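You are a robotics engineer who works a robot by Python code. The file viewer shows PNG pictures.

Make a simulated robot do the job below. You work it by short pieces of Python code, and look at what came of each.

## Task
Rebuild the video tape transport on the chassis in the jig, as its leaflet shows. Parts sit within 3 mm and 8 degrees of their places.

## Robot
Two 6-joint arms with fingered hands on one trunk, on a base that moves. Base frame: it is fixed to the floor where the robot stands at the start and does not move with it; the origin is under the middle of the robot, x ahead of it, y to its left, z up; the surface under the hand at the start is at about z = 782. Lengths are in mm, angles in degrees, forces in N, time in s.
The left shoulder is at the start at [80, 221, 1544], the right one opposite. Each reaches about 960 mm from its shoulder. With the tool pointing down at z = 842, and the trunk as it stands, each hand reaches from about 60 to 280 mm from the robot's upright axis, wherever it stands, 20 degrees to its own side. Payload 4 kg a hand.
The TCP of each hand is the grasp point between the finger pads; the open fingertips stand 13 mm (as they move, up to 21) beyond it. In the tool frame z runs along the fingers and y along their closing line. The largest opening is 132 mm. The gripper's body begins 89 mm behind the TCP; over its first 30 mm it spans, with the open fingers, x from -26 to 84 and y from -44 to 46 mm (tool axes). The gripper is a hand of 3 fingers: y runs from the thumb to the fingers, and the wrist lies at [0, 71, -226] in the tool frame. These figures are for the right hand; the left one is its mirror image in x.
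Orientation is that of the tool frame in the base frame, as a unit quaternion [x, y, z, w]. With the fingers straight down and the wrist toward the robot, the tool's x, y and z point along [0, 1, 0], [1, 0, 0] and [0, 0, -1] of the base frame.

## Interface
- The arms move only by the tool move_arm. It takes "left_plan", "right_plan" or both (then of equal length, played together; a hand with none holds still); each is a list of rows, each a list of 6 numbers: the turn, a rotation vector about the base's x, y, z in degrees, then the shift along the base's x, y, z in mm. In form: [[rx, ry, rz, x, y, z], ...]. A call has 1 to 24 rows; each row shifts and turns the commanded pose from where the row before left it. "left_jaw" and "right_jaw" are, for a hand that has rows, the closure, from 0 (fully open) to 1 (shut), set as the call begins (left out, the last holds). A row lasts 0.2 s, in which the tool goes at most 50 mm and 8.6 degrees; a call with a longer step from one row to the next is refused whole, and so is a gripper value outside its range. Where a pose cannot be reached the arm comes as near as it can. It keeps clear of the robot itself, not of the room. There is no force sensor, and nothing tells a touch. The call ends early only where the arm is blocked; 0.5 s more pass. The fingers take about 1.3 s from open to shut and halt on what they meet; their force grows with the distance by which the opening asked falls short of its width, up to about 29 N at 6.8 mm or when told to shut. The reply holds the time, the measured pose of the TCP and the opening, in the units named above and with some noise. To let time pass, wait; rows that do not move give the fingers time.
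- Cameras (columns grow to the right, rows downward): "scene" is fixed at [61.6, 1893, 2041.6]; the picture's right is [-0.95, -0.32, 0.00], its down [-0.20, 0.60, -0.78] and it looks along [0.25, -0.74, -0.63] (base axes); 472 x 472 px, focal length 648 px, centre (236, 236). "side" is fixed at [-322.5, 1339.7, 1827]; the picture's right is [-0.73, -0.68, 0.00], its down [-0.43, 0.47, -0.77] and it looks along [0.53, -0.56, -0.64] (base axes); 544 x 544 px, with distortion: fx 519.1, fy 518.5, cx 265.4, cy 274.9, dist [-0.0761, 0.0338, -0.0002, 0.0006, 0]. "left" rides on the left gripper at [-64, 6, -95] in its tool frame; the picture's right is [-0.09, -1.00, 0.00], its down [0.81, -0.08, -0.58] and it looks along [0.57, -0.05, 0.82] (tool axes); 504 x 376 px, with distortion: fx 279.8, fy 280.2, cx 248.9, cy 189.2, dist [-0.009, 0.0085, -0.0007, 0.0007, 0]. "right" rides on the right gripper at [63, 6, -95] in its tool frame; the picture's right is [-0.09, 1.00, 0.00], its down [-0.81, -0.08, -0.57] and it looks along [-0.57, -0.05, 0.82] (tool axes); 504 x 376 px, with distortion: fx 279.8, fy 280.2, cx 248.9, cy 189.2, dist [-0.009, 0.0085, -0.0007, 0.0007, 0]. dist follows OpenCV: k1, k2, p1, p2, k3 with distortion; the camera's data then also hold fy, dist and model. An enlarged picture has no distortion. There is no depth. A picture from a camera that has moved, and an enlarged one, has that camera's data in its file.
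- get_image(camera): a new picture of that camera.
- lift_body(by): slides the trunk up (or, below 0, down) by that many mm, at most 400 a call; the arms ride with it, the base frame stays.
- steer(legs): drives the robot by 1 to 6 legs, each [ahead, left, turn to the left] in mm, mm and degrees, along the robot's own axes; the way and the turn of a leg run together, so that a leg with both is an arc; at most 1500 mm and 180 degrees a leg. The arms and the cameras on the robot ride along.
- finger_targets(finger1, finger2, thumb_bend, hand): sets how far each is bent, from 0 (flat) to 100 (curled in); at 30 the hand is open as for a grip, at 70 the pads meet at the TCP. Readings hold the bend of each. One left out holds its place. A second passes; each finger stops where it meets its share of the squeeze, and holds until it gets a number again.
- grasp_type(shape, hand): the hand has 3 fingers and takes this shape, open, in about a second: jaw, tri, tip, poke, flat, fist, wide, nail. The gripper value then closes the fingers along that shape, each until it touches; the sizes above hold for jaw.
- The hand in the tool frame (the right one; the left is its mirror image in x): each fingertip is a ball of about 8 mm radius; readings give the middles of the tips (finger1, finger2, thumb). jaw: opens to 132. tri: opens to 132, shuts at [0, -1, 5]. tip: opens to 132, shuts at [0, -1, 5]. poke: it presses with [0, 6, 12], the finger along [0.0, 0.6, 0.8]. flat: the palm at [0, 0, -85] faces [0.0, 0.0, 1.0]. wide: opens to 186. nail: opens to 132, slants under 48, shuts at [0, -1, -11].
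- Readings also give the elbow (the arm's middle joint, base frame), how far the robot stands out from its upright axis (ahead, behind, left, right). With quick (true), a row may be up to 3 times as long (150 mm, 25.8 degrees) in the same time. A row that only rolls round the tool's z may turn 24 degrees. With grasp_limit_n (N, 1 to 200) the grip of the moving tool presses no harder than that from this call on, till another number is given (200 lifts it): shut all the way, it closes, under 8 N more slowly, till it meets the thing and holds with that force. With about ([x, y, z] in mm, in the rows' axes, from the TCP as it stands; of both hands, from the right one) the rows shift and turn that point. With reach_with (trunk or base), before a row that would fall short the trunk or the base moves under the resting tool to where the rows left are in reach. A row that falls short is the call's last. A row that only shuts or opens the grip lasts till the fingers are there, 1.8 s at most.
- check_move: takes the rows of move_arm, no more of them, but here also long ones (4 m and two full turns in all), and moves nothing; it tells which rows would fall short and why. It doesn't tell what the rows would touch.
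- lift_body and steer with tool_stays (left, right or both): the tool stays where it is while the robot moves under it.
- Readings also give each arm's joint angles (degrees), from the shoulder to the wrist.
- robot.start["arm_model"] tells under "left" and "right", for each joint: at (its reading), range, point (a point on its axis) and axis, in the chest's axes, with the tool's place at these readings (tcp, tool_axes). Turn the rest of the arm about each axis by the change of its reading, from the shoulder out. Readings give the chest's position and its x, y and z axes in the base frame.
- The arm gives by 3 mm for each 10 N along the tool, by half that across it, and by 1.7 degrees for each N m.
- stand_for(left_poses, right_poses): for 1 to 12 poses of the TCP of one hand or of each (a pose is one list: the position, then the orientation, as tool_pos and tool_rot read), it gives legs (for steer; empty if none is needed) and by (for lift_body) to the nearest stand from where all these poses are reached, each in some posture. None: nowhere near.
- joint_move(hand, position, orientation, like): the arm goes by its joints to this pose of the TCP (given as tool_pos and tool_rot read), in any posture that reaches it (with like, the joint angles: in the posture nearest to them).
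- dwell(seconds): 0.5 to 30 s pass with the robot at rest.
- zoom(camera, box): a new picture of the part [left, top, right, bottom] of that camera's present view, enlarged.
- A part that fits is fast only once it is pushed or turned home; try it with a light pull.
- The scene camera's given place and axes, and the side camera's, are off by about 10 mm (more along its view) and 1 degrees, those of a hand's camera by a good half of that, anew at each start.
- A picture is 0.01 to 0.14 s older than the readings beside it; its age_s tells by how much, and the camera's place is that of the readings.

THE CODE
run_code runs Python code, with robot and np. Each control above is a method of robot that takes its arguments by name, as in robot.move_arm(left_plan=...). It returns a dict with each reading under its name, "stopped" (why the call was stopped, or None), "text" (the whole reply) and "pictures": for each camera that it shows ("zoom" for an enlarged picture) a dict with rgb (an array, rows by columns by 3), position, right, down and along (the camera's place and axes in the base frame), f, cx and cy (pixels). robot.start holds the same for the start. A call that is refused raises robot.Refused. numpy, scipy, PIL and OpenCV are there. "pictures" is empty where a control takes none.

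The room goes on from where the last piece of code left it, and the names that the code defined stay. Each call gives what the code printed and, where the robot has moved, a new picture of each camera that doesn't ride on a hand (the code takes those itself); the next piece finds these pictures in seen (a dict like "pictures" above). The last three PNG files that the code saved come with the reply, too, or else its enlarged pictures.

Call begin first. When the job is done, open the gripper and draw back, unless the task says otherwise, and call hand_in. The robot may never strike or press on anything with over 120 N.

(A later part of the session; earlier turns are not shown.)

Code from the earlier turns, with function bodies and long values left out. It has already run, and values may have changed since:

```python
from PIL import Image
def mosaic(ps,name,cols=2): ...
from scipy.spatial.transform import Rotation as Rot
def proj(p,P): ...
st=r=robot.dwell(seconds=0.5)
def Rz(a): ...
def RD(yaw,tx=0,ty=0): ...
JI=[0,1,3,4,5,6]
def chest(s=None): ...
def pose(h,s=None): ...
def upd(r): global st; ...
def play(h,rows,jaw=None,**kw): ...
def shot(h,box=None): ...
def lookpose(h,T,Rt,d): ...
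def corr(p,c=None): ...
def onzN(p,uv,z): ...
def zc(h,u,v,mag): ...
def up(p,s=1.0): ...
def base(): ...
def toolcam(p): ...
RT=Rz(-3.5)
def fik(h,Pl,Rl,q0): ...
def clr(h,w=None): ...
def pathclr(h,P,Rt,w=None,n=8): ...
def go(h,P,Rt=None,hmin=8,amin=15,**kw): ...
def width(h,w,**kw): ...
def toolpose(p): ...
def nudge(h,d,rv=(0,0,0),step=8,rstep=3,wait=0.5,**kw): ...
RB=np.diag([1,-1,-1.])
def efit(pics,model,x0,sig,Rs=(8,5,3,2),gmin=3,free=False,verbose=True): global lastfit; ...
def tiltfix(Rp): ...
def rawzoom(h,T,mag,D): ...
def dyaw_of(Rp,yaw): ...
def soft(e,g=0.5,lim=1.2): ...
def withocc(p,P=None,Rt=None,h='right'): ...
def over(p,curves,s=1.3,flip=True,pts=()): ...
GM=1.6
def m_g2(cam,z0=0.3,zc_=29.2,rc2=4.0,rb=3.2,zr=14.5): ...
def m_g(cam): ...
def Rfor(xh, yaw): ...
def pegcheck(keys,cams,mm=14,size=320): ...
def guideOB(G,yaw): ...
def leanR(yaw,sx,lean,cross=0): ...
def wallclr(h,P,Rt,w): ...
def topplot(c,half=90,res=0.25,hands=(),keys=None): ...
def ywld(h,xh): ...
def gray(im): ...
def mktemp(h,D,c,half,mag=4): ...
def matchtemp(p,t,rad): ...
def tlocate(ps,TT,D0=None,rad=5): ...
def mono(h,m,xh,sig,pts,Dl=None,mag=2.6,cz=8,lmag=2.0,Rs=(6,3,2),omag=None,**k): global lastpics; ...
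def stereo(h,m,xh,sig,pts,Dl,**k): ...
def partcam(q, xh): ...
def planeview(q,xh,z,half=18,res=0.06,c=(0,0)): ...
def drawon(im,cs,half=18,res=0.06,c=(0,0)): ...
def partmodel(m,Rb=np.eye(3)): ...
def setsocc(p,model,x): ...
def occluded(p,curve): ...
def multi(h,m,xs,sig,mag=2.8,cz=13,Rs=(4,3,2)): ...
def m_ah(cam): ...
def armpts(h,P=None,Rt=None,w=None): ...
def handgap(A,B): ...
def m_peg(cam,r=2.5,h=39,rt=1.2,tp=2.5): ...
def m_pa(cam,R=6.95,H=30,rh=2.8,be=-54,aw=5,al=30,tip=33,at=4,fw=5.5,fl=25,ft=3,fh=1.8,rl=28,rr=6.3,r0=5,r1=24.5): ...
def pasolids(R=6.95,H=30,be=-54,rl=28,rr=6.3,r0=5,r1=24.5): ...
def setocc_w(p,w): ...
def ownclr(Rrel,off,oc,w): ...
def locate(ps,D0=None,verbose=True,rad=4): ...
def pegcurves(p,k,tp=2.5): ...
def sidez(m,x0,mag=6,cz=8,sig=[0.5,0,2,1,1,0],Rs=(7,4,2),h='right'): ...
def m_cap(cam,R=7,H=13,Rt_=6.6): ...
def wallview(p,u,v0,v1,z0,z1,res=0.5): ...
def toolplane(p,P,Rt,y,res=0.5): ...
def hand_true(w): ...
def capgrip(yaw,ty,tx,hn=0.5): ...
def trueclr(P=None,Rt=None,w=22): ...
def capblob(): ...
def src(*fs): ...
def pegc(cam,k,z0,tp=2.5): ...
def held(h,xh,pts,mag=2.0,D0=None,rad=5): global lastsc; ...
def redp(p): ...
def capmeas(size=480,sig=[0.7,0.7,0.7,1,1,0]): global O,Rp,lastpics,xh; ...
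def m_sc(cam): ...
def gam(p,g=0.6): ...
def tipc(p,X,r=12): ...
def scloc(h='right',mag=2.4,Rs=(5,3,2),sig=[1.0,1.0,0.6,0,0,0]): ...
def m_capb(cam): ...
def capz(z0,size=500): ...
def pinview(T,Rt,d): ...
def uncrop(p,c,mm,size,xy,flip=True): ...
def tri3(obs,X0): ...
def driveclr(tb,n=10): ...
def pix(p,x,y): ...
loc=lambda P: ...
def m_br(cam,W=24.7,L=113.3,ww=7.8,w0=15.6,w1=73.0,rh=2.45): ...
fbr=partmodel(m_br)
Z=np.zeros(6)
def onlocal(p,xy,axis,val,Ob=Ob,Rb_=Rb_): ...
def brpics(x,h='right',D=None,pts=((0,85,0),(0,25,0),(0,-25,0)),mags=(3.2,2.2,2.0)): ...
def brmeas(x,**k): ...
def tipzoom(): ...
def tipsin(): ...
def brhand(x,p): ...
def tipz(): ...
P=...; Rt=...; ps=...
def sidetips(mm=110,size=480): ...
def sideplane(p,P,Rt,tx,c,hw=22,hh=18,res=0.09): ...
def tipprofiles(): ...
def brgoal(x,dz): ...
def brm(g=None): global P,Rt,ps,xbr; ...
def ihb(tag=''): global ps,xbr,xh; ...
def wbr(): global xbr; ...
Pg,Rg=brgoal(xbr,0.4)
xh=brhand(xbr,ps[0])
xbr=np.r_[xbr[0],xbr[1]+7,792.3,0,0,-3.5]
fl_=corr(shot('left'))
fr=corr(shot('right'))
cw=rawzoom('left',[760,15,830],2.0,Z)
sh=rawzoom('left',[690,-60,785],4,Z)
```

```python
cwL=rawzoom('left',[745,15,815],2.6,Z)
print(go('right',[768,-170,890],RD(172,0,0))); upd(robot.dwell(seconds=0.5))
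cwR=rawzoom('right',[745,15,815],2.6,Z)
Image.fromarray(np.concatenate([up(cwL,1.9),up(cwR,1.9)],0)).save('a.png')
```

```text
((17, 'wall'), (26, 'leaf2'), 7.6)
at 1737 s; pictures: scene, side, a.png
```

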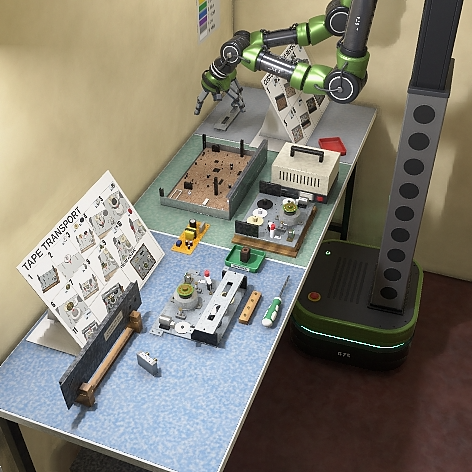

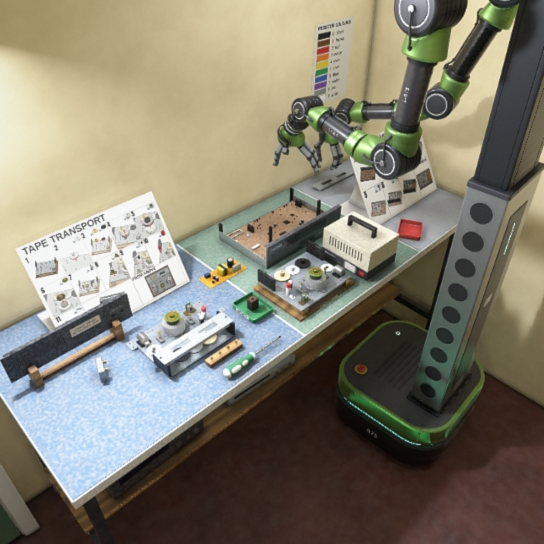

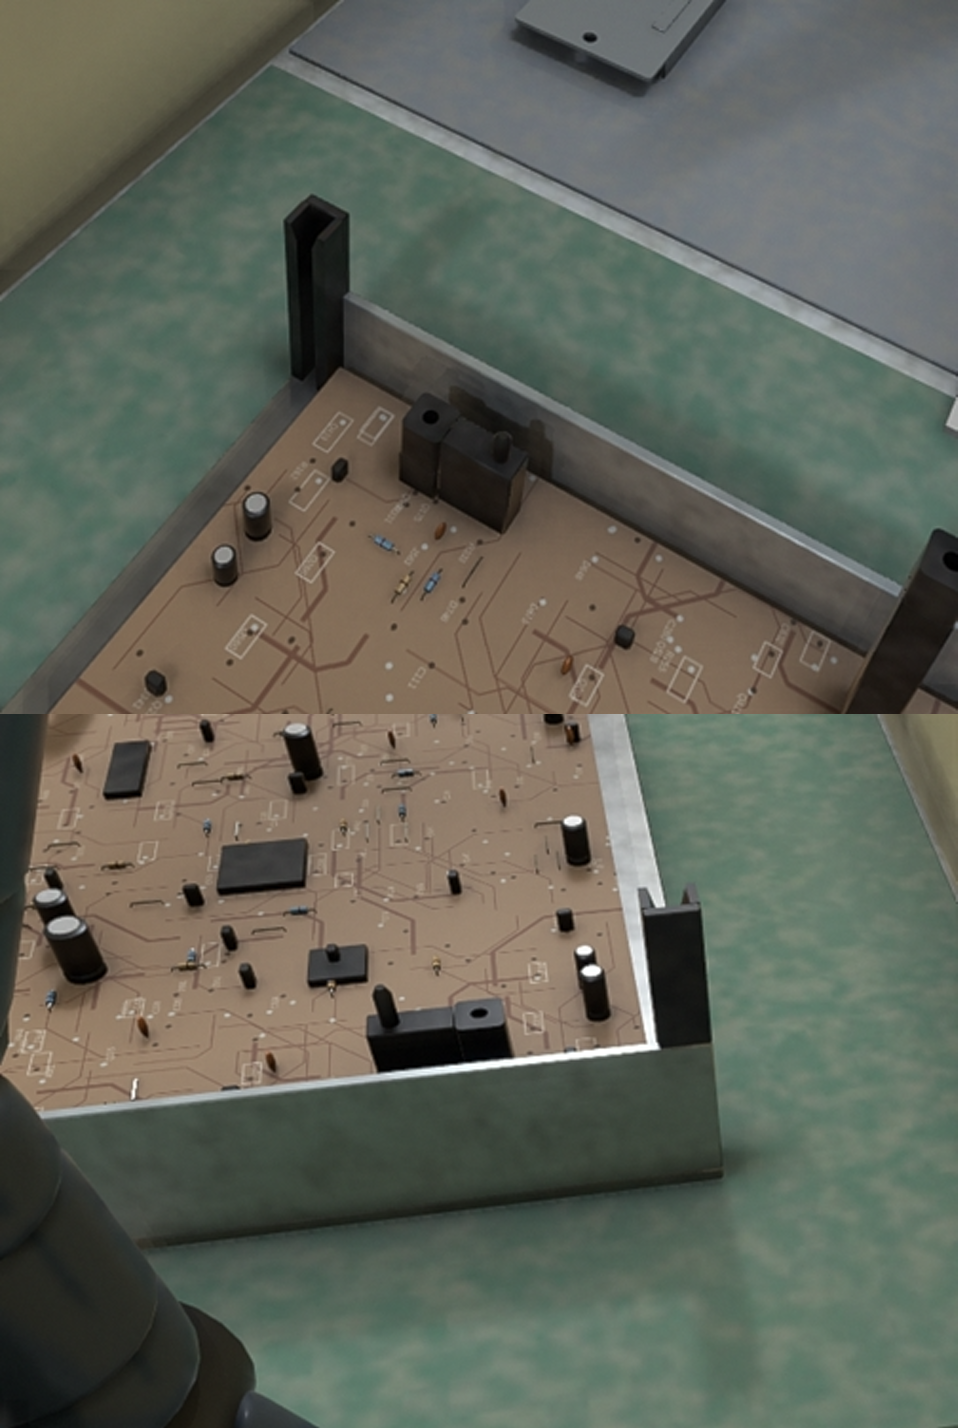

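```python
def uvf(x,y,s=1.9): return np.array([503-((x+.5)/s-.5),375-((y+.5)/s-.5)])
j1=tri3([(cwL,uvf(346,297)),(cwR,uvf(657,332))],np.array([790,15,815.]))
pin=tri3([(cwL,uvf(503,437)),(cwR,uvf(380,274))],np.array([750,35,815.]))
hol=tri3([(cwL,uvf(430,416)),(cwR,uvf(479,298))],np.array([765,35,815.]))
print('bottom',onzN(cwR,np.array([uvf(722,463),uvf(140,535)]),782))
print('top R',onzN(cwR,np.array([uvf(655,333),uvf(40,402)]),j1[2]))
print('top L',onzN(cwL,np.array([uvf(352,293),uvf(900,585)]),j1[2]))
print('block',onzN(cwR,np.array([uvf(368,322),uvf(368,302),uvf(503,311)]),hol[2]))
print('post2 base',onzN(cwL,np.array([uvf(852,700)]),795))
```

```text
[780.61  15.29 814.27] res mm [ 0.38  0.22  0.39 -0.21]
[728.63  35.39 822.58] res mm [ 0.43  0.15  0.42 -0.19]
[746.78  34.19 815.23] res mm [ 0.34  0.15  0.34 -0.16]
bottom [[791.53  12.12 782.  ]
 [667.16  18.67 782.  ]]
top R [[780.6   15.29 814.27]
 [661.3   21.79 814.27]]
top L [[779.55  13.64 814.27]
 [641.69  21.09 814.27]]
block [[724.46  31.44 815.23]
 [724.79  38.43 815.23]
 [751.48  28.67 815.23]]
post2 base [[642.29  38.46 795.  ]]
at 1737 s; pictures: none, as the robot has not moved
```

```python
print(go('right',[766,-228,850],RD(176.4,-1,0)))
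Rl=RD(-165,-10,33); Pl=lookpose('left',np.array([780,-200,815.]),Rl,400)
print(Pl,pathclr('left',Pl,Rl)); print(go('left',Pl,Rl)); upd(robot.dwell(seconds=0.5))
ims=[]
for f_,t_ in ((70,40),(74,35),(78,31)):
    upd(robot.finger_targets(finger1=f_,finger2=f_,thumb_bend=t_,hand='right')); upd(robot.dwell(seconds=0.5))
    print(f_,t_,st['right_bend'],st['right_gripper_width'])
    P,Rt=pose('right'); p=rawzoom('left',P+Rt@[0,-33,-3],6,Z); t=np.array(st['right_fingertips']); print(t.tolist())
    ims+=[sideplane(p,P,Rt,t[i,0],t[i,1:],res=0.1) for i in (2,1)]
mosaic(ims,'a.png')
```

```text
((20, 'wall'), (25, 'leaf2'), 3.7)
[716.03  56.67 921.92] ((50, 'case'), (177, 'leaf2'), 16.4)
((50, 'case'), (177, 'leaf2'), 16.4)
70 40 [70.0, 70.0, 40.0] 52.8
[[12.1, 8.5, 4.3], [-12.6, 7.9, 5.1], [-0.2, -58.8, 3.8]]
74 35 [74.0, 74.0, 35.0] 53.8
[[11.6, 0.2, 1.2], [-11.6, 1.2, 1.3], [0.5, -66.7, 4.2]]
78 31 [78.0, 78.0, 31.0] 55.2
[[11.6, -4.5, -5.7], [-11.9, -4.9, -4.6], [0.3, -74.5, 3.2]]
at 1744 s; pictures: scene, side, a.png
```

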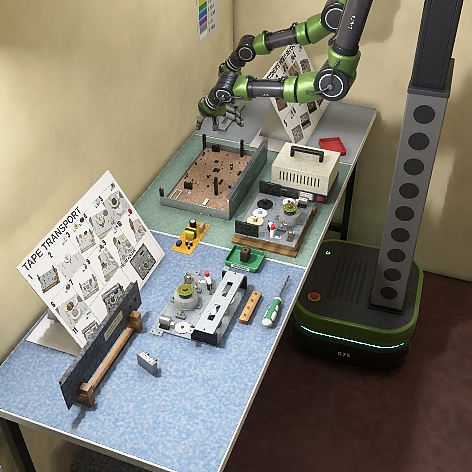

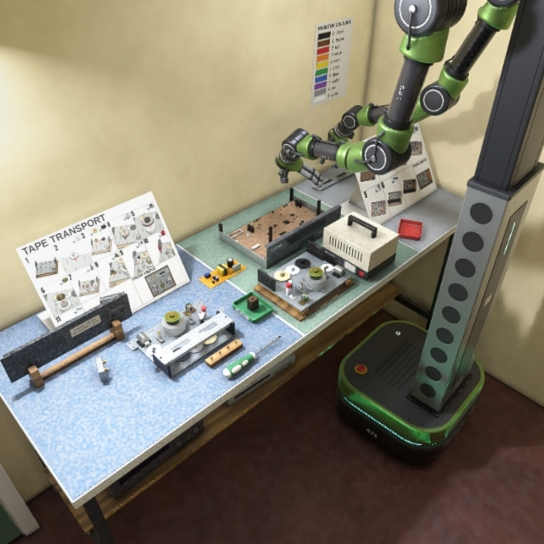

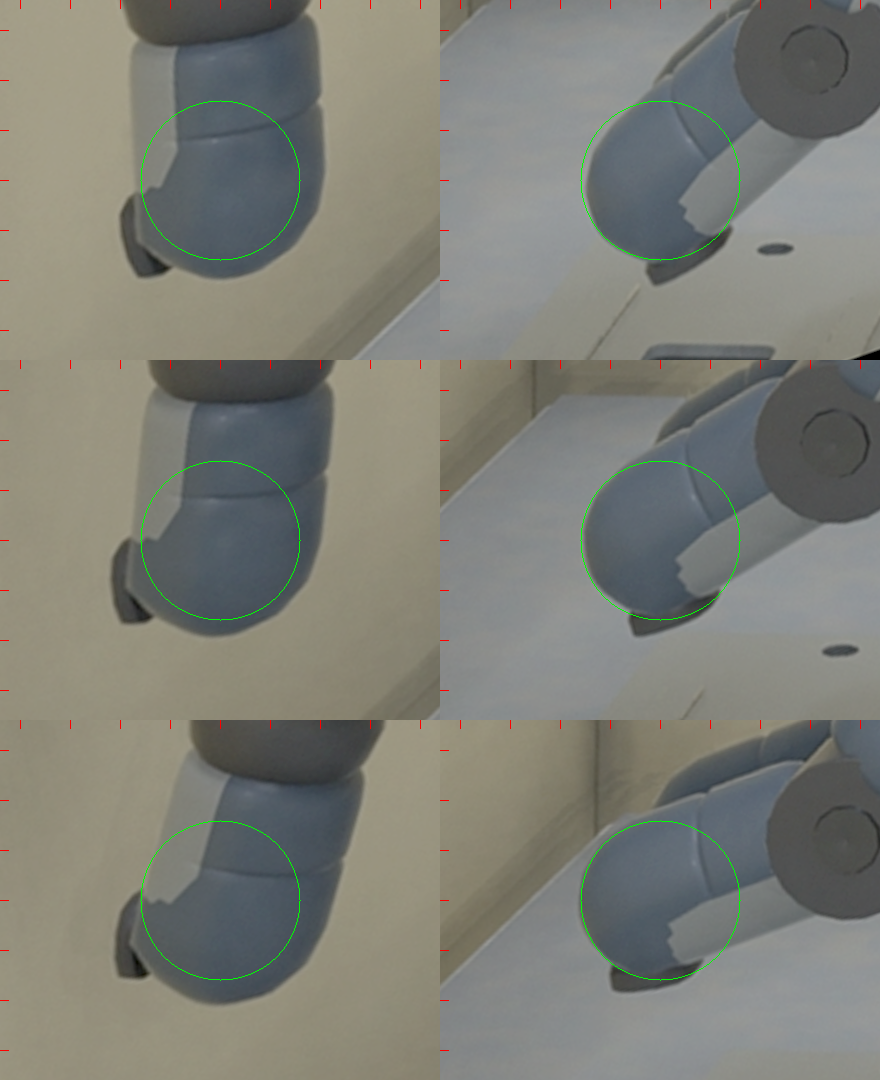

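```python
def ft(f=None,t=None,wait=0.5):
    k={}
    if f is not None: k.update(finger1=f,finger2=f)
    if t is not None: k.update(thumb_bend=t)
    upd(robot.finger_targets(hand='right',**k))
    if wait: upd(robot.dwell(seconds=wait))
def brm(g=None,multi=False):
    global xbr,P,Rt,ps
    x=xbr if g is None else np.array(g,float); ps=brpics(x); best=None
    for dx in ((-3,-1.5,0,1.5,3) if multi else (0,)):
        for dyw in ((-1.5,0,1.5) if multi else (0,)):
            y,_=efit(ps,fbr,x+[dx,0,0,0,0,dyw],[2,2,2,0.3,0.3,0.5],Rs=(14,8,5,3,2),gmin=GM,verbose=False)
            if best is None or lastfit['inl']>best[0]: best=(lastfit['inl'],y)
    xbr=best[1]; P,Rt=toolpose(ps[0]); O_,R_=fbr.PR(xbr); t=(P+np.array(st['right_fingertips'])@Rt.T-O_)@R_
    print('plate',xbr,'inl',best[0],'| tcp',(P-O_)@R_,'| tips',np.round(t,1).tolist(),st['right_bend'],'u',round((P@RT)[0],1)); return t
ft(50,33); t=brm(multi=True)
RgU=RD(180+xbr[5],2.5,0); O_,R_=fbr.PR(xbr); TC0=O_+R_@[-3.5,0,0]
for z_ in (22,8.8):
    O_,R_=fbr.PR(xbr); nudge('right',O_+R_@[-3.5,0,z_]-P,Rot.from_matrix(RgU@Rt.T).as_rotvec(degrees=True),step=6); t=brm()
print(clr('right',120))
mosaic([sidetips(),up(shot('right'))],'a.png')
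```

```text
plate [ 772.   -233.71  793.04    0.18   -0.11   -3.54] inl 292 | tcp [-8.15  4.23 56.02] | tips [[-48.6, -7.5, 52.2], [-48.7, 17.3, 52.1], [61.7, 3.8, 51.0]] [50.0, 50.0, 33.0] u 776.6
plate [ 772.21 -234.48  792.56    0.11   -0.03   -3.62] inl 236 | tcp [-2.35  0.68 22.18] | tips [[-42.3, -11.4, 16.0], [-42.7, 13.4, 15.8], [67.6, 0.9, 21.3]] [50.0, 50.0, 33.0] u 782.7
plate [ 771.88 -234.33  792.53    0.12   -0.09   -3.54] inl 225 | tcp [-2.43  0.77  9.39] | tips [[-42.5, -11.0, 2.9], [-42.6, 13.8, 2.8], [67.6, 0.4, 9.0]] [50.0, 50.0, 33.0] u 782.3
((11, 'wall'), (-5, 'leaf2'))
at 1750 s; pictures: scene, side, a.png
```

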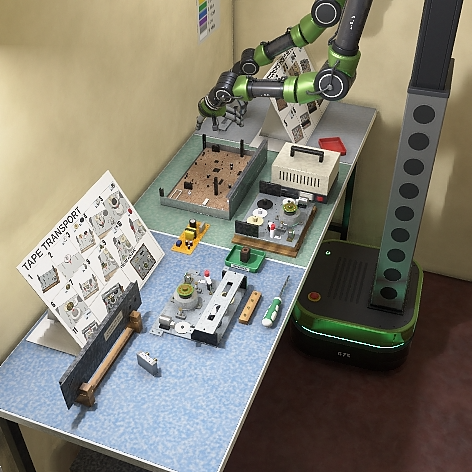

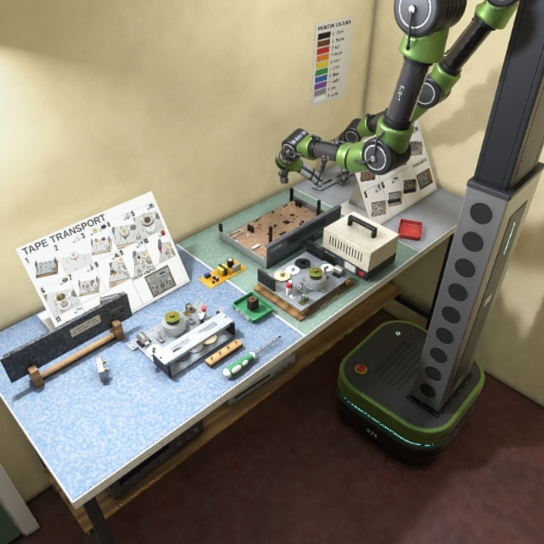

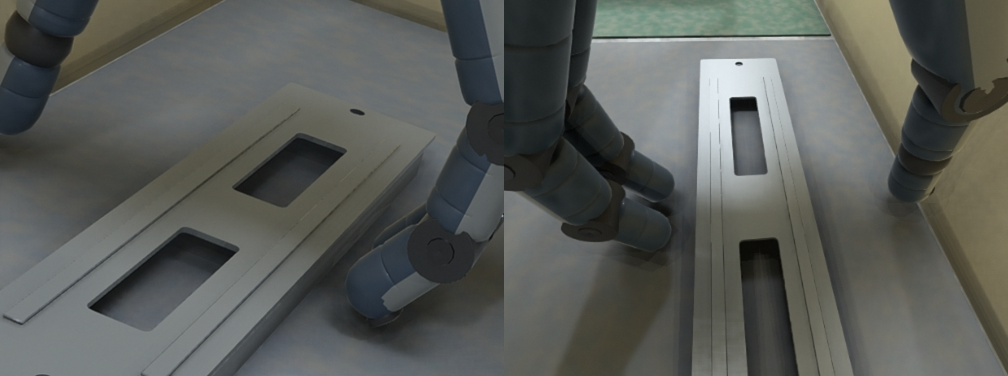

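```python
def leafgap(P=None,Rt=None,b=None,cz=None):
    if P is None: P,Rt=pose('right')
    if b is None: cp,cR=chest()
    else: cR=Rz(b[2]); cp=np.array([b[0]+3,b[1],cz])
    q,e,Q,m=fik('right',cR.T@(P-cp),cR.T@Rt,np.array(st['right_joint angles'])[JI]); Qw=Q@cR.T+cp
    a=Qw[3]-Qw[4]; a/=np.linalg.norm(a); s=np.arange(0,240,3.); r=np.interp(s,[0,30,70,76,77,88,89,175,176,188,189,240],[42,30,39,39,30,30,26.5,26.5,30,30,40,45])
    ys=np.arange(-466,-44,4.); E=np.c_[601-(-44-ys)*0.0585,ys,np.full(len(ys),1047.)]
    v=E-Qw[4]; t=v@a; rad=np.linalg.norm(v-t[:,None]*a,axis=1)
    g=np.min(np.hypot(t[:,None]-s[None],np.clip(rad[:,None]-r[None],0,None)))
    return round(float(g),1),np.round(q).tolist(),round(e,1)
P_,Rt_=pose('right'); print(leafgap(),base(),st['chest position'])
for bx in (174,165,155,145):
    print(bx,[leafgap(P_+[0,0,dz],Rt_,(bx,-24,0.2),1581)[0] for dz in (40,20,0,-10)],leafgap(P_+[0,0,-13],Rt_,(bx,-24,0.2),1581))
```

```text
(9.6, [-2.0, 22.0, 34.0, -16.0, -14.0, -160.0], np.float64(0.2)) [174.4 -23.9   0.2] [177.6, -23.5, 1580.8]
174 [17.0, 13.0, 9.6, 10.1] (11.4, [-2.0, 27.0, 21.0, -32.0, -7.0, -144.0], np.float64(0.1))
165 [17.7, 13.8, 11.6, 17.1] (15.1, [-2.0, 32.0, 12.0, -70.0, -4.0, -106.0], np.float64(3.0))
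155 [18.7, 14.0, 16.5, 12.1] (10.7, [-2.0, 32.0, 12.0, -71.0, -4.0, -104.0], np.float64(8.8))
145 [20.0, 15.0, 12.7, 5.7] (4.3, [-2.0, 33.0, 12.0, -73.0, -4.0, -103.0], np.float64(14.7))
at 1750 s; pictures: none, as the robot has not moved
```

```python
def pushguess():
    P_,Rt_=pose('right'); O_,R_=fbr.PR(xbr); t=(P_+np.array(st['right_fingertips'])@Rt_.T-O_)@R_; g=xbr.copy(); d=t[:2,0].mean()+33.0
    if d>0: g[:3]+=R_@[d,0,0]
    return g
nudge('right',[0,0,-1.3],[0,0,0],step=1)
for f_ in (55,59,63,67,70):
    ft(f_); t=brm(pushguess(),multi=True)
    if t[:2,2].mean()>2.2: nudge('right',[0,0,-1.0],[0,0,0],step=1)
print(leafgap())
mosaic([sidetips(),up(shot('right'))],'a.png')
```

```text
plate [ 773.02 -233.53  792.49    0.21   -0.1    -3.59] inl 223 | tcp [-2.21  0.97  8.15] | tips [[-35.6, -11.5, 2.0], [-34.7, 12.5, 1.5], [67.8, 0.6, 7.8]] [55.0, 55.0, 33.0] u 783.6
plate [ 778.89 -233.98  792.43    0.19   -0.01   -3.72] inl 216 | tcp [-8.1   0.92  8.11] | tips [[-33.2, -10.8, 1.6], [-33.7, 12.6, 2.1], [61.9, 0.7, 7.8]] [59.0, 59.0, 33.0] u 783.6
plate [ 787.56 -234.66  792.44    0.21    0.05   -3.89] inl 209 | tcp [-16.8    1.     8.08] | tips [[-36.8, -11.8, 1.9], [-35.7, 12.3, 2.7], [53.2, 1.0, 7.9]] [63.0, 63.0, 33.0] u 783.6
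plate [ 793.34 -236.16  792.77    0.1     0.23   -3.37] inl 222 | tcp [-23.53   0.26   6.3 ] | tips [[-36.5, -11.7, 1.1], [-35.7, 13.2, 1.1], [46.5, -0.4, 6.2]] [67.0, 67.0, 33.0] u 782.8
plate [ 795.14 -236.37  792.77    0.11    0.28   -3.41] inl 223 | tcp [-25.48   0.23   6.16] | tips [[-32.8, -11.7, 1.2], [-32.9, 12.5, 0.5], [44.5, -0.3, 6.1]] [70.0, 70.0, 33.0] u 782.6
(12.2, [-2.0, 24.0, 30.0, -20.0, -12.0, -156.0], np.float64(0.0))
at 1761 s; pictures: scene, side, a.png
```

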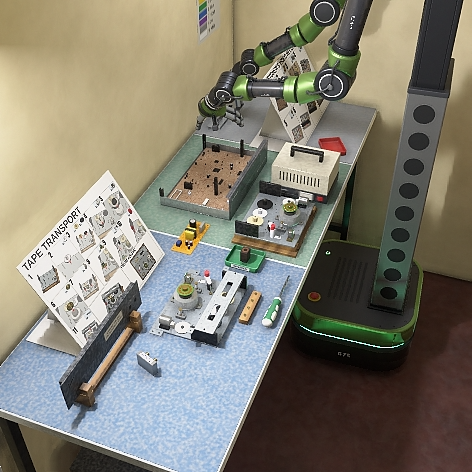

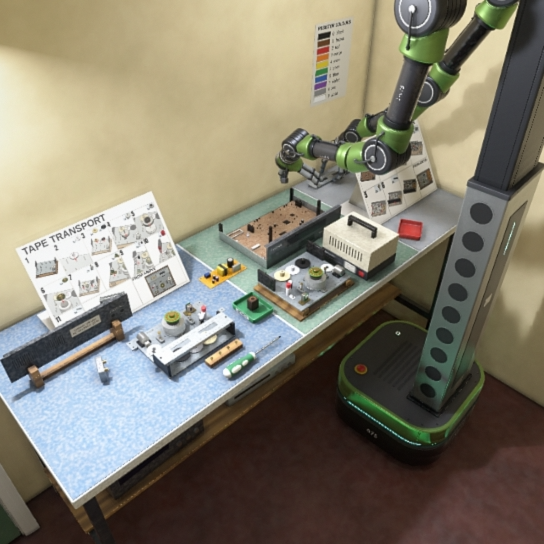

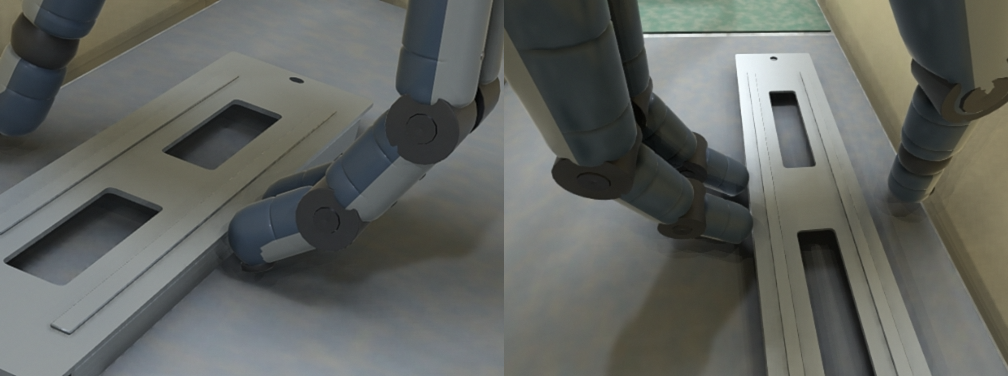

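```python
for f_ in (72,73.5,75):
    ft(f_); t=brm(pushguess(),multi=True)
    dz=0.9-t[:2,2].mean()
    if dz<-0.4: nudge('right',[0,0,dz],[0,0,0],step=1); t=brm()
print(leafgap())
def prof():
    P,Rt=pose('right'); p=rawzoom('left',P+Rt@[0,-33,-3],6,Z); t=np.array(st['right_fingertips'])
    return [sideplane(p,P,Rt,t[i,0],t[i,1:],res=0.1) for i in (2,1)]+[up(p)]
mosaic(prof()+[up(shot('right'))],'a.png')
```

```text
plate [ 800.48 -236.98  792.91    0.15    0.48   -3.94] inl 242 | tcp [-30.85   0.25   5.89] | tips [[-34.8, -12.1, 2.1], [-35.6, 12.6, 2.5], [39.1, 0.3, 6.1]] [72.0, 72.0, 33.0] u 782.7
plate [ 801.57 -237.2   792.73    0.18    0.44   -4.08] inl 230 | tcp [-31.45   0.22   3.78] | tips [[-35.4, -12.1, -0.0], [-36.2, 12.6, 0.4], [38.5, 0.3, 3.9]] [72.0, 72.0, 33.0] u 783.1
plate [ 801.57 -237.18  792.71    0.16    0.5    -4.08] inl 241 | tcp [-31.45   0.19   3.66] | tips [[-33.3, -11.6, 2.4], [-33.2, 11.5, 2.9], [38.5, 0.3, 3.9]] [73.0, 73.0, 33.0] u 783.1
plate [ 801.19 -236.26  792.91    0.21    0.49   -4.04] inl 218 | tcp [-31.01   0.54   2.14] | tips [[-32.9, -11.3, 0.8], [-32.7, 11.8, 1.4], [39.0, 0.7, 2.5]] [73.0, 73.0, 33.0] u 783.1
plate [ 802.92 -236.41  792.9     0.24    0.42   -3.92] inl 241 | tcp [-32.69   0.52   2.36] | tips [[-32.4, -11.8, 2.6], [-33.3, 12.8, 3.5], [37.3, 0.5, 2.6]] [75.0, 75.0, 33.0] u 783.2
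plate [ 803.81 -236.34  792.51    0.1     0.2    -3.92] inl 216 | tcp [-34.13   0.46   0.31] | tips [[-33.4, -11.1, 0.4], [-32.6, 11.9, 0.8], [35.9, 0.6, 0.2]] [75.0, 75.0, 33.0] u 782.6
(10.9, [-3.0, 26.0, 25.0, -26.0, -9.0, -150.0], np.float64(0.1))
at 1770 s; pictures: scene, side, a.png
```

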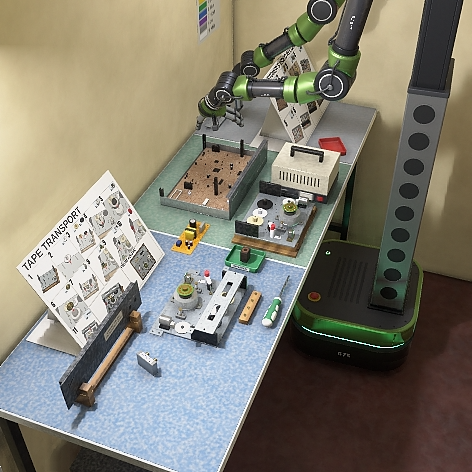

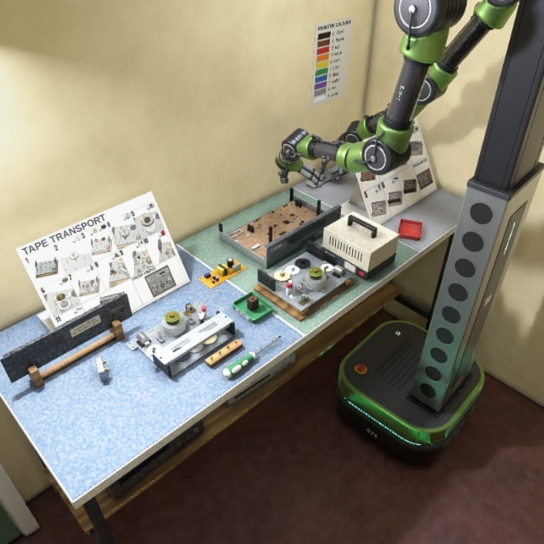

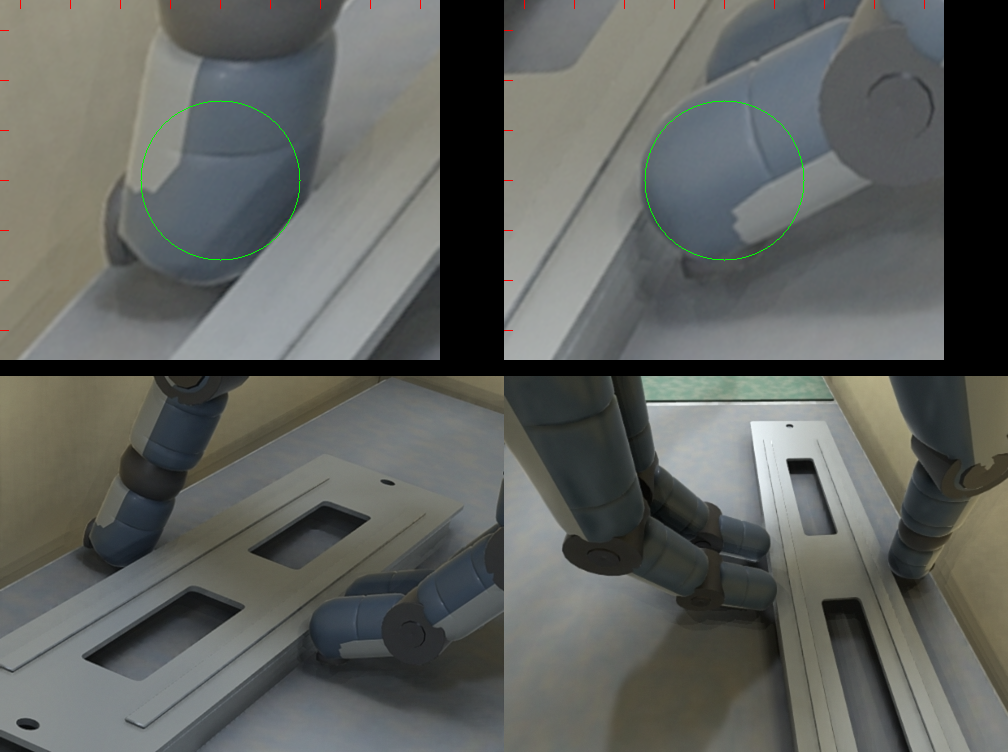

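```python
for i in range(3):
    nudge('right',[-0.4,0,-1.5],[0,0,0],step=1.5); t=brm(multi=True)
print(leafgap())
mosaic(prof()+[up(shot('right'))],'a.png')
```

```text
plate [ 804.76 -236.63  792.28    0.21    0.57   -4.02] inl 228 | tcp [-33.85   1.19  -1.53] | tips [[-33.1, -10.4, -1.4], [-33.6, 13.4, -0.7], [36.1, 1.3, -1.1]] [75.0, 75.0, 33.0] u 783.9
plate [ 804.15 -235.5   792.75    0.11    0.58   -3.98] inl 231 | tcp [-34.04   0.7   -2.48] | tips [[-33.3, -10.9, -2.3], [-33.8, 12.4, -1.3], [36.4, 1.5, -3.1]] [75.0, 75.0, 32.0] u 783.0
plate [ 803.63 -235.39  792.45    0.09    0.35   -3.96] inl 228 | tcp [-33.97   0.2   -2.45] | tips [[-34.4, -11.7, -1.5], [-32.4, 12.5, -2.5], [36.7, 1.5, -3.8]] [75.0, 75.0, 31.0] u 782.5
(8.4, [-2.0, 26.0, 23.0, -32.0, -8.0, -144.0], np.float64(0.2))
at 1774 s; pictures: scene, side, a.png
```

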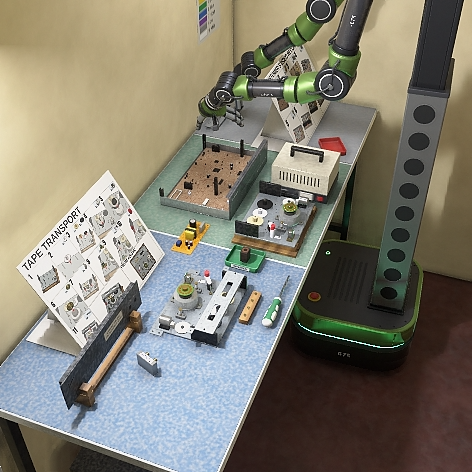

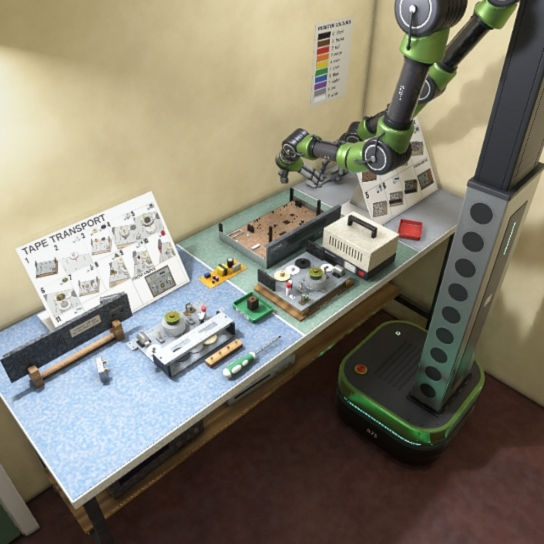

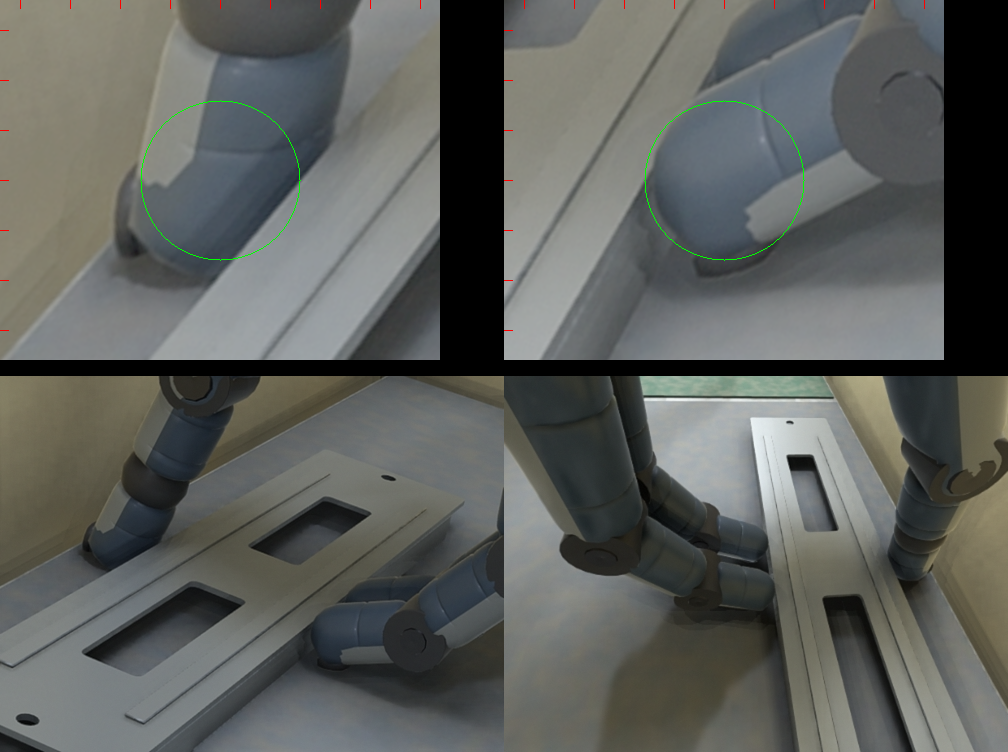

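```python
ft(t=48,wait=1.0); t=brm(multi=True); print(st['right_gripper_width'])
ims=prof()[:2]
for i in range(4):
    nudge('right',[0,0,1.5],[0,0,0],step=1.5); t=brm(xbr+[0,0,0.7,0,0,0],multi=False)
xh=brhand(xbr,ps[0]); ihb('up')
mosaic(ims+prof(),'a.png')
```

```text
plate [ 799.89 -236.06  792.7     0.01   -1.52   -3.76] inl 199 | tcp [-26.35   0.22  -0.62] | tips [[-31.2, -11.5, -1.7], [-30.4, 11.7, -1.4], [30.1, 0.1, -3.0]] [72.0, 72.0, 41.0] u 786.5
46.7
plate [ 796.85 -235.64  793.26   -0.05   -1.38   -3.76] inl 200 | tcp [-25.99   0.6   -0.71] | tips [[-31.2, -11.4, -2.2], [-30.8, 12.3, -2.8], [30.5, 0.5, -3.1]] [72.0, 72.0, 41.0] u 783.8
plate [ 795.53 -234.84  794.87   -0.1    -1.76   -3.76] inl 187 | tcp [-25.49   0.68  -0.5 ] | tips [[-30.7, -11.3, -1.9], [-30.3, 12.4, -2.6], [30.3, 1.1, -3.3]] [72.0, 72.0, 42.0] u 782.9
plate [ 794.48 -235.59  793.97   -0.14   -2.84   -3.79] inl 196 | tcp [-24.77   0.17   0.77] | tips [[-30.5, -11.5, -1.8], [-29.8, 11.7, -2.5], [30.9, 0.5, -3.2]] [71.0, 71.0, 42.0] u 782.6
plate [ 791.95 -234.85  795.18   -0.19   -3.84   -3.72] inl 197 | tcp [-23.53   0.03   1.9 ] | tips [[-30.0, -12.8, -1.7], [-30.1, 11.8, -1.4], [29.2, -0.1, -4.4]] [71.0, 71.0, 42.0] u 781.2
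up [  0.04 -23.57   1.42   1.24  -0.    89.9 ] 200 [[12.8, 6.4, 3.7], [-11.8, 6.5, 3.4], [0.2, -52.8, 5.2]] 46.8 t 1781
at 1781 s; pictures: scene, side, a.png
```

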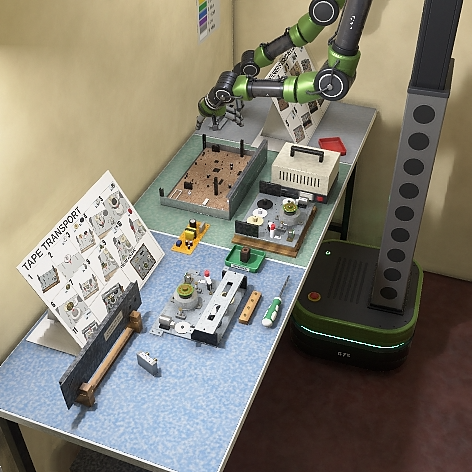

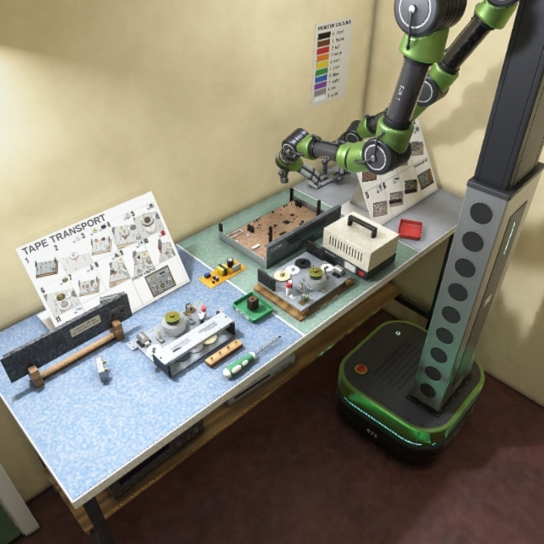

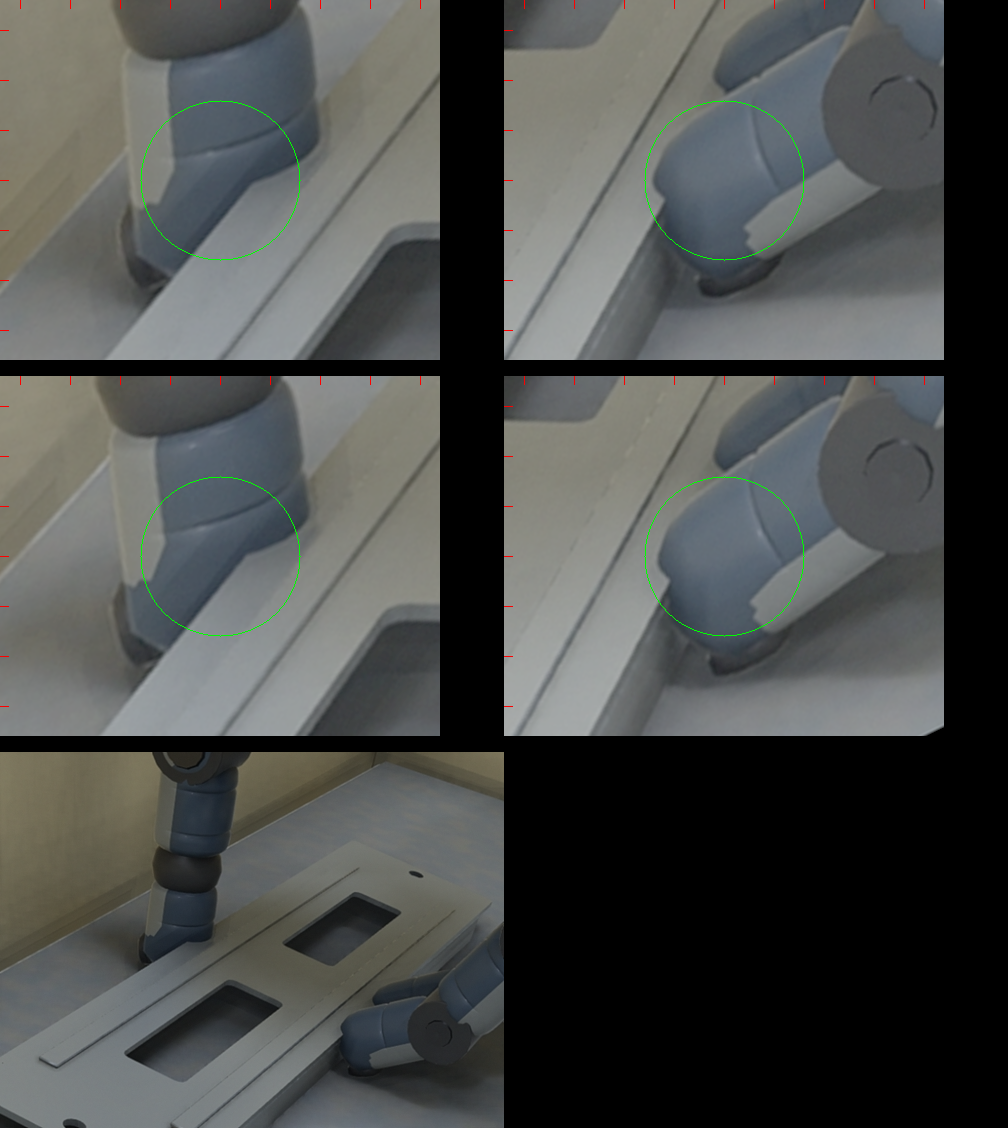

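```python
def ihb(tag=''):
    global xh,ps
    fh=partmodel(m_br,RB); O_,R_=fh.PR(xh); qs=[]
    pp=toolcam(shot('right'))
    for t,m_ in zip(((0,85,0),(0,25,0),(0,-25,0)),(3.2,2.2,2.0)):
        u,v=proj(pp,O_+R_@t); qs.append(withocc(toolcam(zc('right',u,v,m_)),h='right'))
    best=None
    for dy in (0,-1.5,1.5,3):
        x,_=efit(qs,fh,xh+[0,dy,0,0,0,0],[1,1,1,1,1,1],Rs=(8,5,3,2),gmin=GM,verbose=False)
        if best is None or lastfit['inl']>best[0]: best=(lastfit['inl'],x)
        if best[0]>170: break
    xh=best[1]; ps=qs; O_,R_=fh.PR(xh); t=(np.array(st['right_fingertips'])-O_)@R_
    print(tag,xh,best[0],'h',np.round(t[:,2],1),'x',np.round(t[:,0],1),st['right_bend'],'t',round(st['time_s']))
nudge('right',[0,0,3],[0,0,0],step=1.5); ihb('up'); print(wbr())
for k in range(3):
    upd(robot.dwell(seconds=5)); ihb(k)
print(wbr())
```

```text
up [ -0.02 -22.49   1.89   1.97   0.31  89.85] 191 h [-1.1 -1.2 -4.3] x [-30.6 -30.   29.6] [70.0, 70.0, 43.0] t 1783
[ 790.31 -233.81  797.23    0.1    -4.58   -3.79]
0 [ -0.04 -22.49   1.9    2.06   0.32  89.86] 197 h [-1.  -1.2 -4.4] x [-30.6 -30.   29.6] [70.0, 70.0, 43.0] t 1788
1 [ -0.06 -22.49   1.93   2.06   0.33  89.85] 189 h [-1.  -1.2 -4.3] x [-30.6 -30.   29.6] [70.0, 70.0, 43.0] t 1793
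2 [ -0.06 -22.49   1.92   2.09   0.32  89.85] 194 h [-1.  -1.2 -4.4] x [-30.6 -30.   29.6] [70.0, 70.0, 43.0] t 1798
[ 792.21 -233.77  795.7     0.1    -4.7    -3.79]
at 1798 s; pictures: scene, side, 4286_zoom.png, 4287_zoom.png, 4288_zoom.png
```

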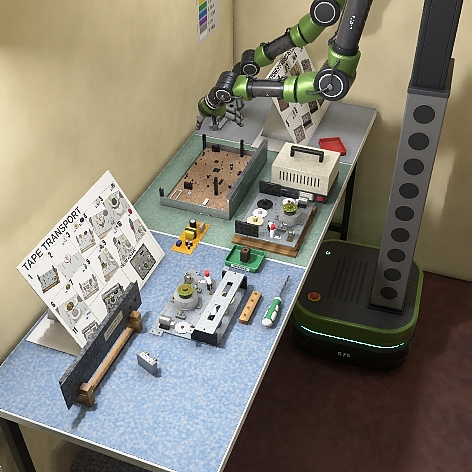

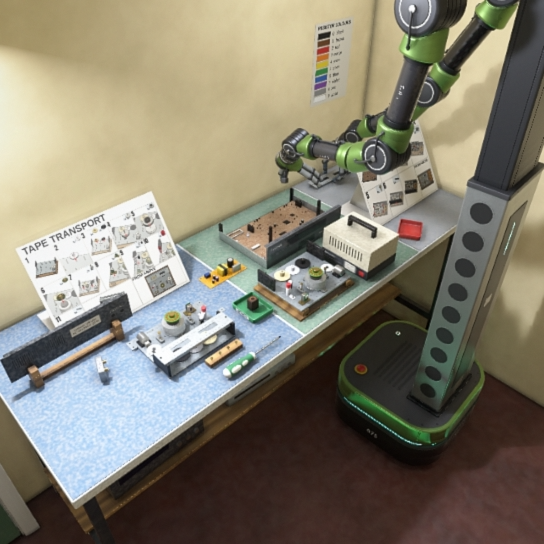

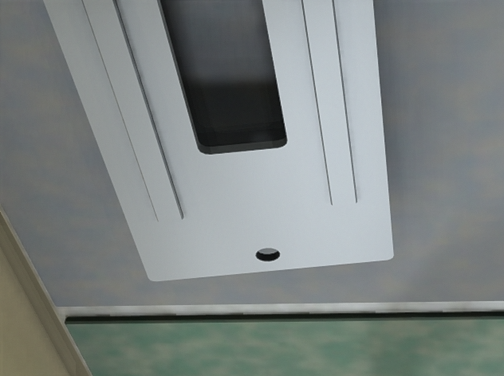

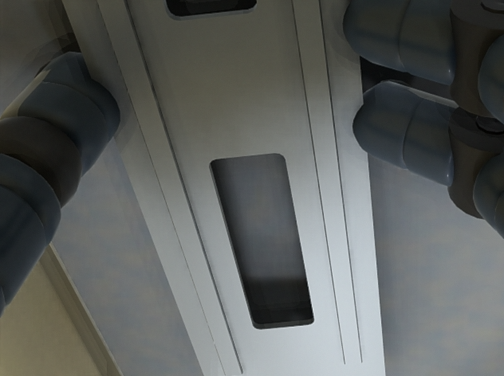

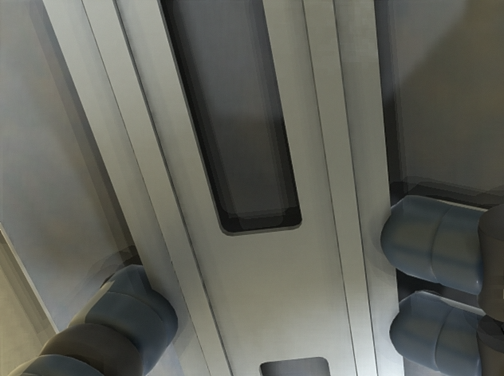

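```python
def level(extra=(0,0,0),yaw=None,step=3):
    P,Rt=pose('right'); fh=partmodel(m_br,RB); O_,R_=fh.PR(xh); Ow=P+Rt@O_; Rw=Rt@R_
    rv=tiltfix(Rw)+[0,0,0 if yaw is None else dyaw_of(Rw,yaw)]; off=Ow-P
    nudge('right',np.array(extra)-(Rot.from_rotvec(rv,degrees=True).as_matrix()@off-off),rv,step=step,rstep=1.5)
level((-6,0,2.5)); ihb('level'); print(wbr(),leafgap(),clr('right',110))
for k in range(3):
    for j in range(3):
        play('right',[[0,0,0,-2,10,2]]*2+[[0,0,-3,0,0,0]]*2+[[0,0,0,2,-10,-2]]*2+[[0,0,3,0,0,0]]*2+[[0,0,0,0,0,12],[0,0,0,0,0,-12]])
    upd(robot.dwell(seconds=15)); ihb(k)
    if xh[2]>3.2: break
print(wbr())
mosaic(prof(),'a.png')
```

```text
level [ -0.02 -22.48   1.9    2.05   0.32  89.86] 188 h [-1.  -1.2 -4.4] x [-30.6 -30.   29.6] [70.0, 70.0, 43.0] t 1799
[ 783.95 -234.61  799.94    0.09   -0.12   -3.79] (21.2, [-3.0, 24.0, 32.0, -13.0, -18.0, -163.0], np.float64(0.0)) ((17, 'wall'), (5, 'leaf2'))
0 [ -0.01 -22.43   1.93   2.06   0.32  89.86] 187 h [-1.  -1.2 -4.3] x [-30.6 -29.9  29.6] [70.0, 70.0, 43.0] t 1822
1 [ -0.02 -22.39   1.99   2.02   0.32  89.87] 187 h [-1.3 -1.1 -4.3] x [-32.3 -29.9  29.7] [70.0, 70.0, 43.0] t 1844
2 [ -0.05 -22.36   2.07   2.03   0.34  89.87] 183 h [-1.2 -1.  -4.2] x [-32.3 -29.8  29.7] [70.0, 70.0, 43.0] t 1867
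[ 784.11 -233.57  798.15    0.11    0.23   -4.26]
at 1867 s; pictures: scene, side, a.png
```

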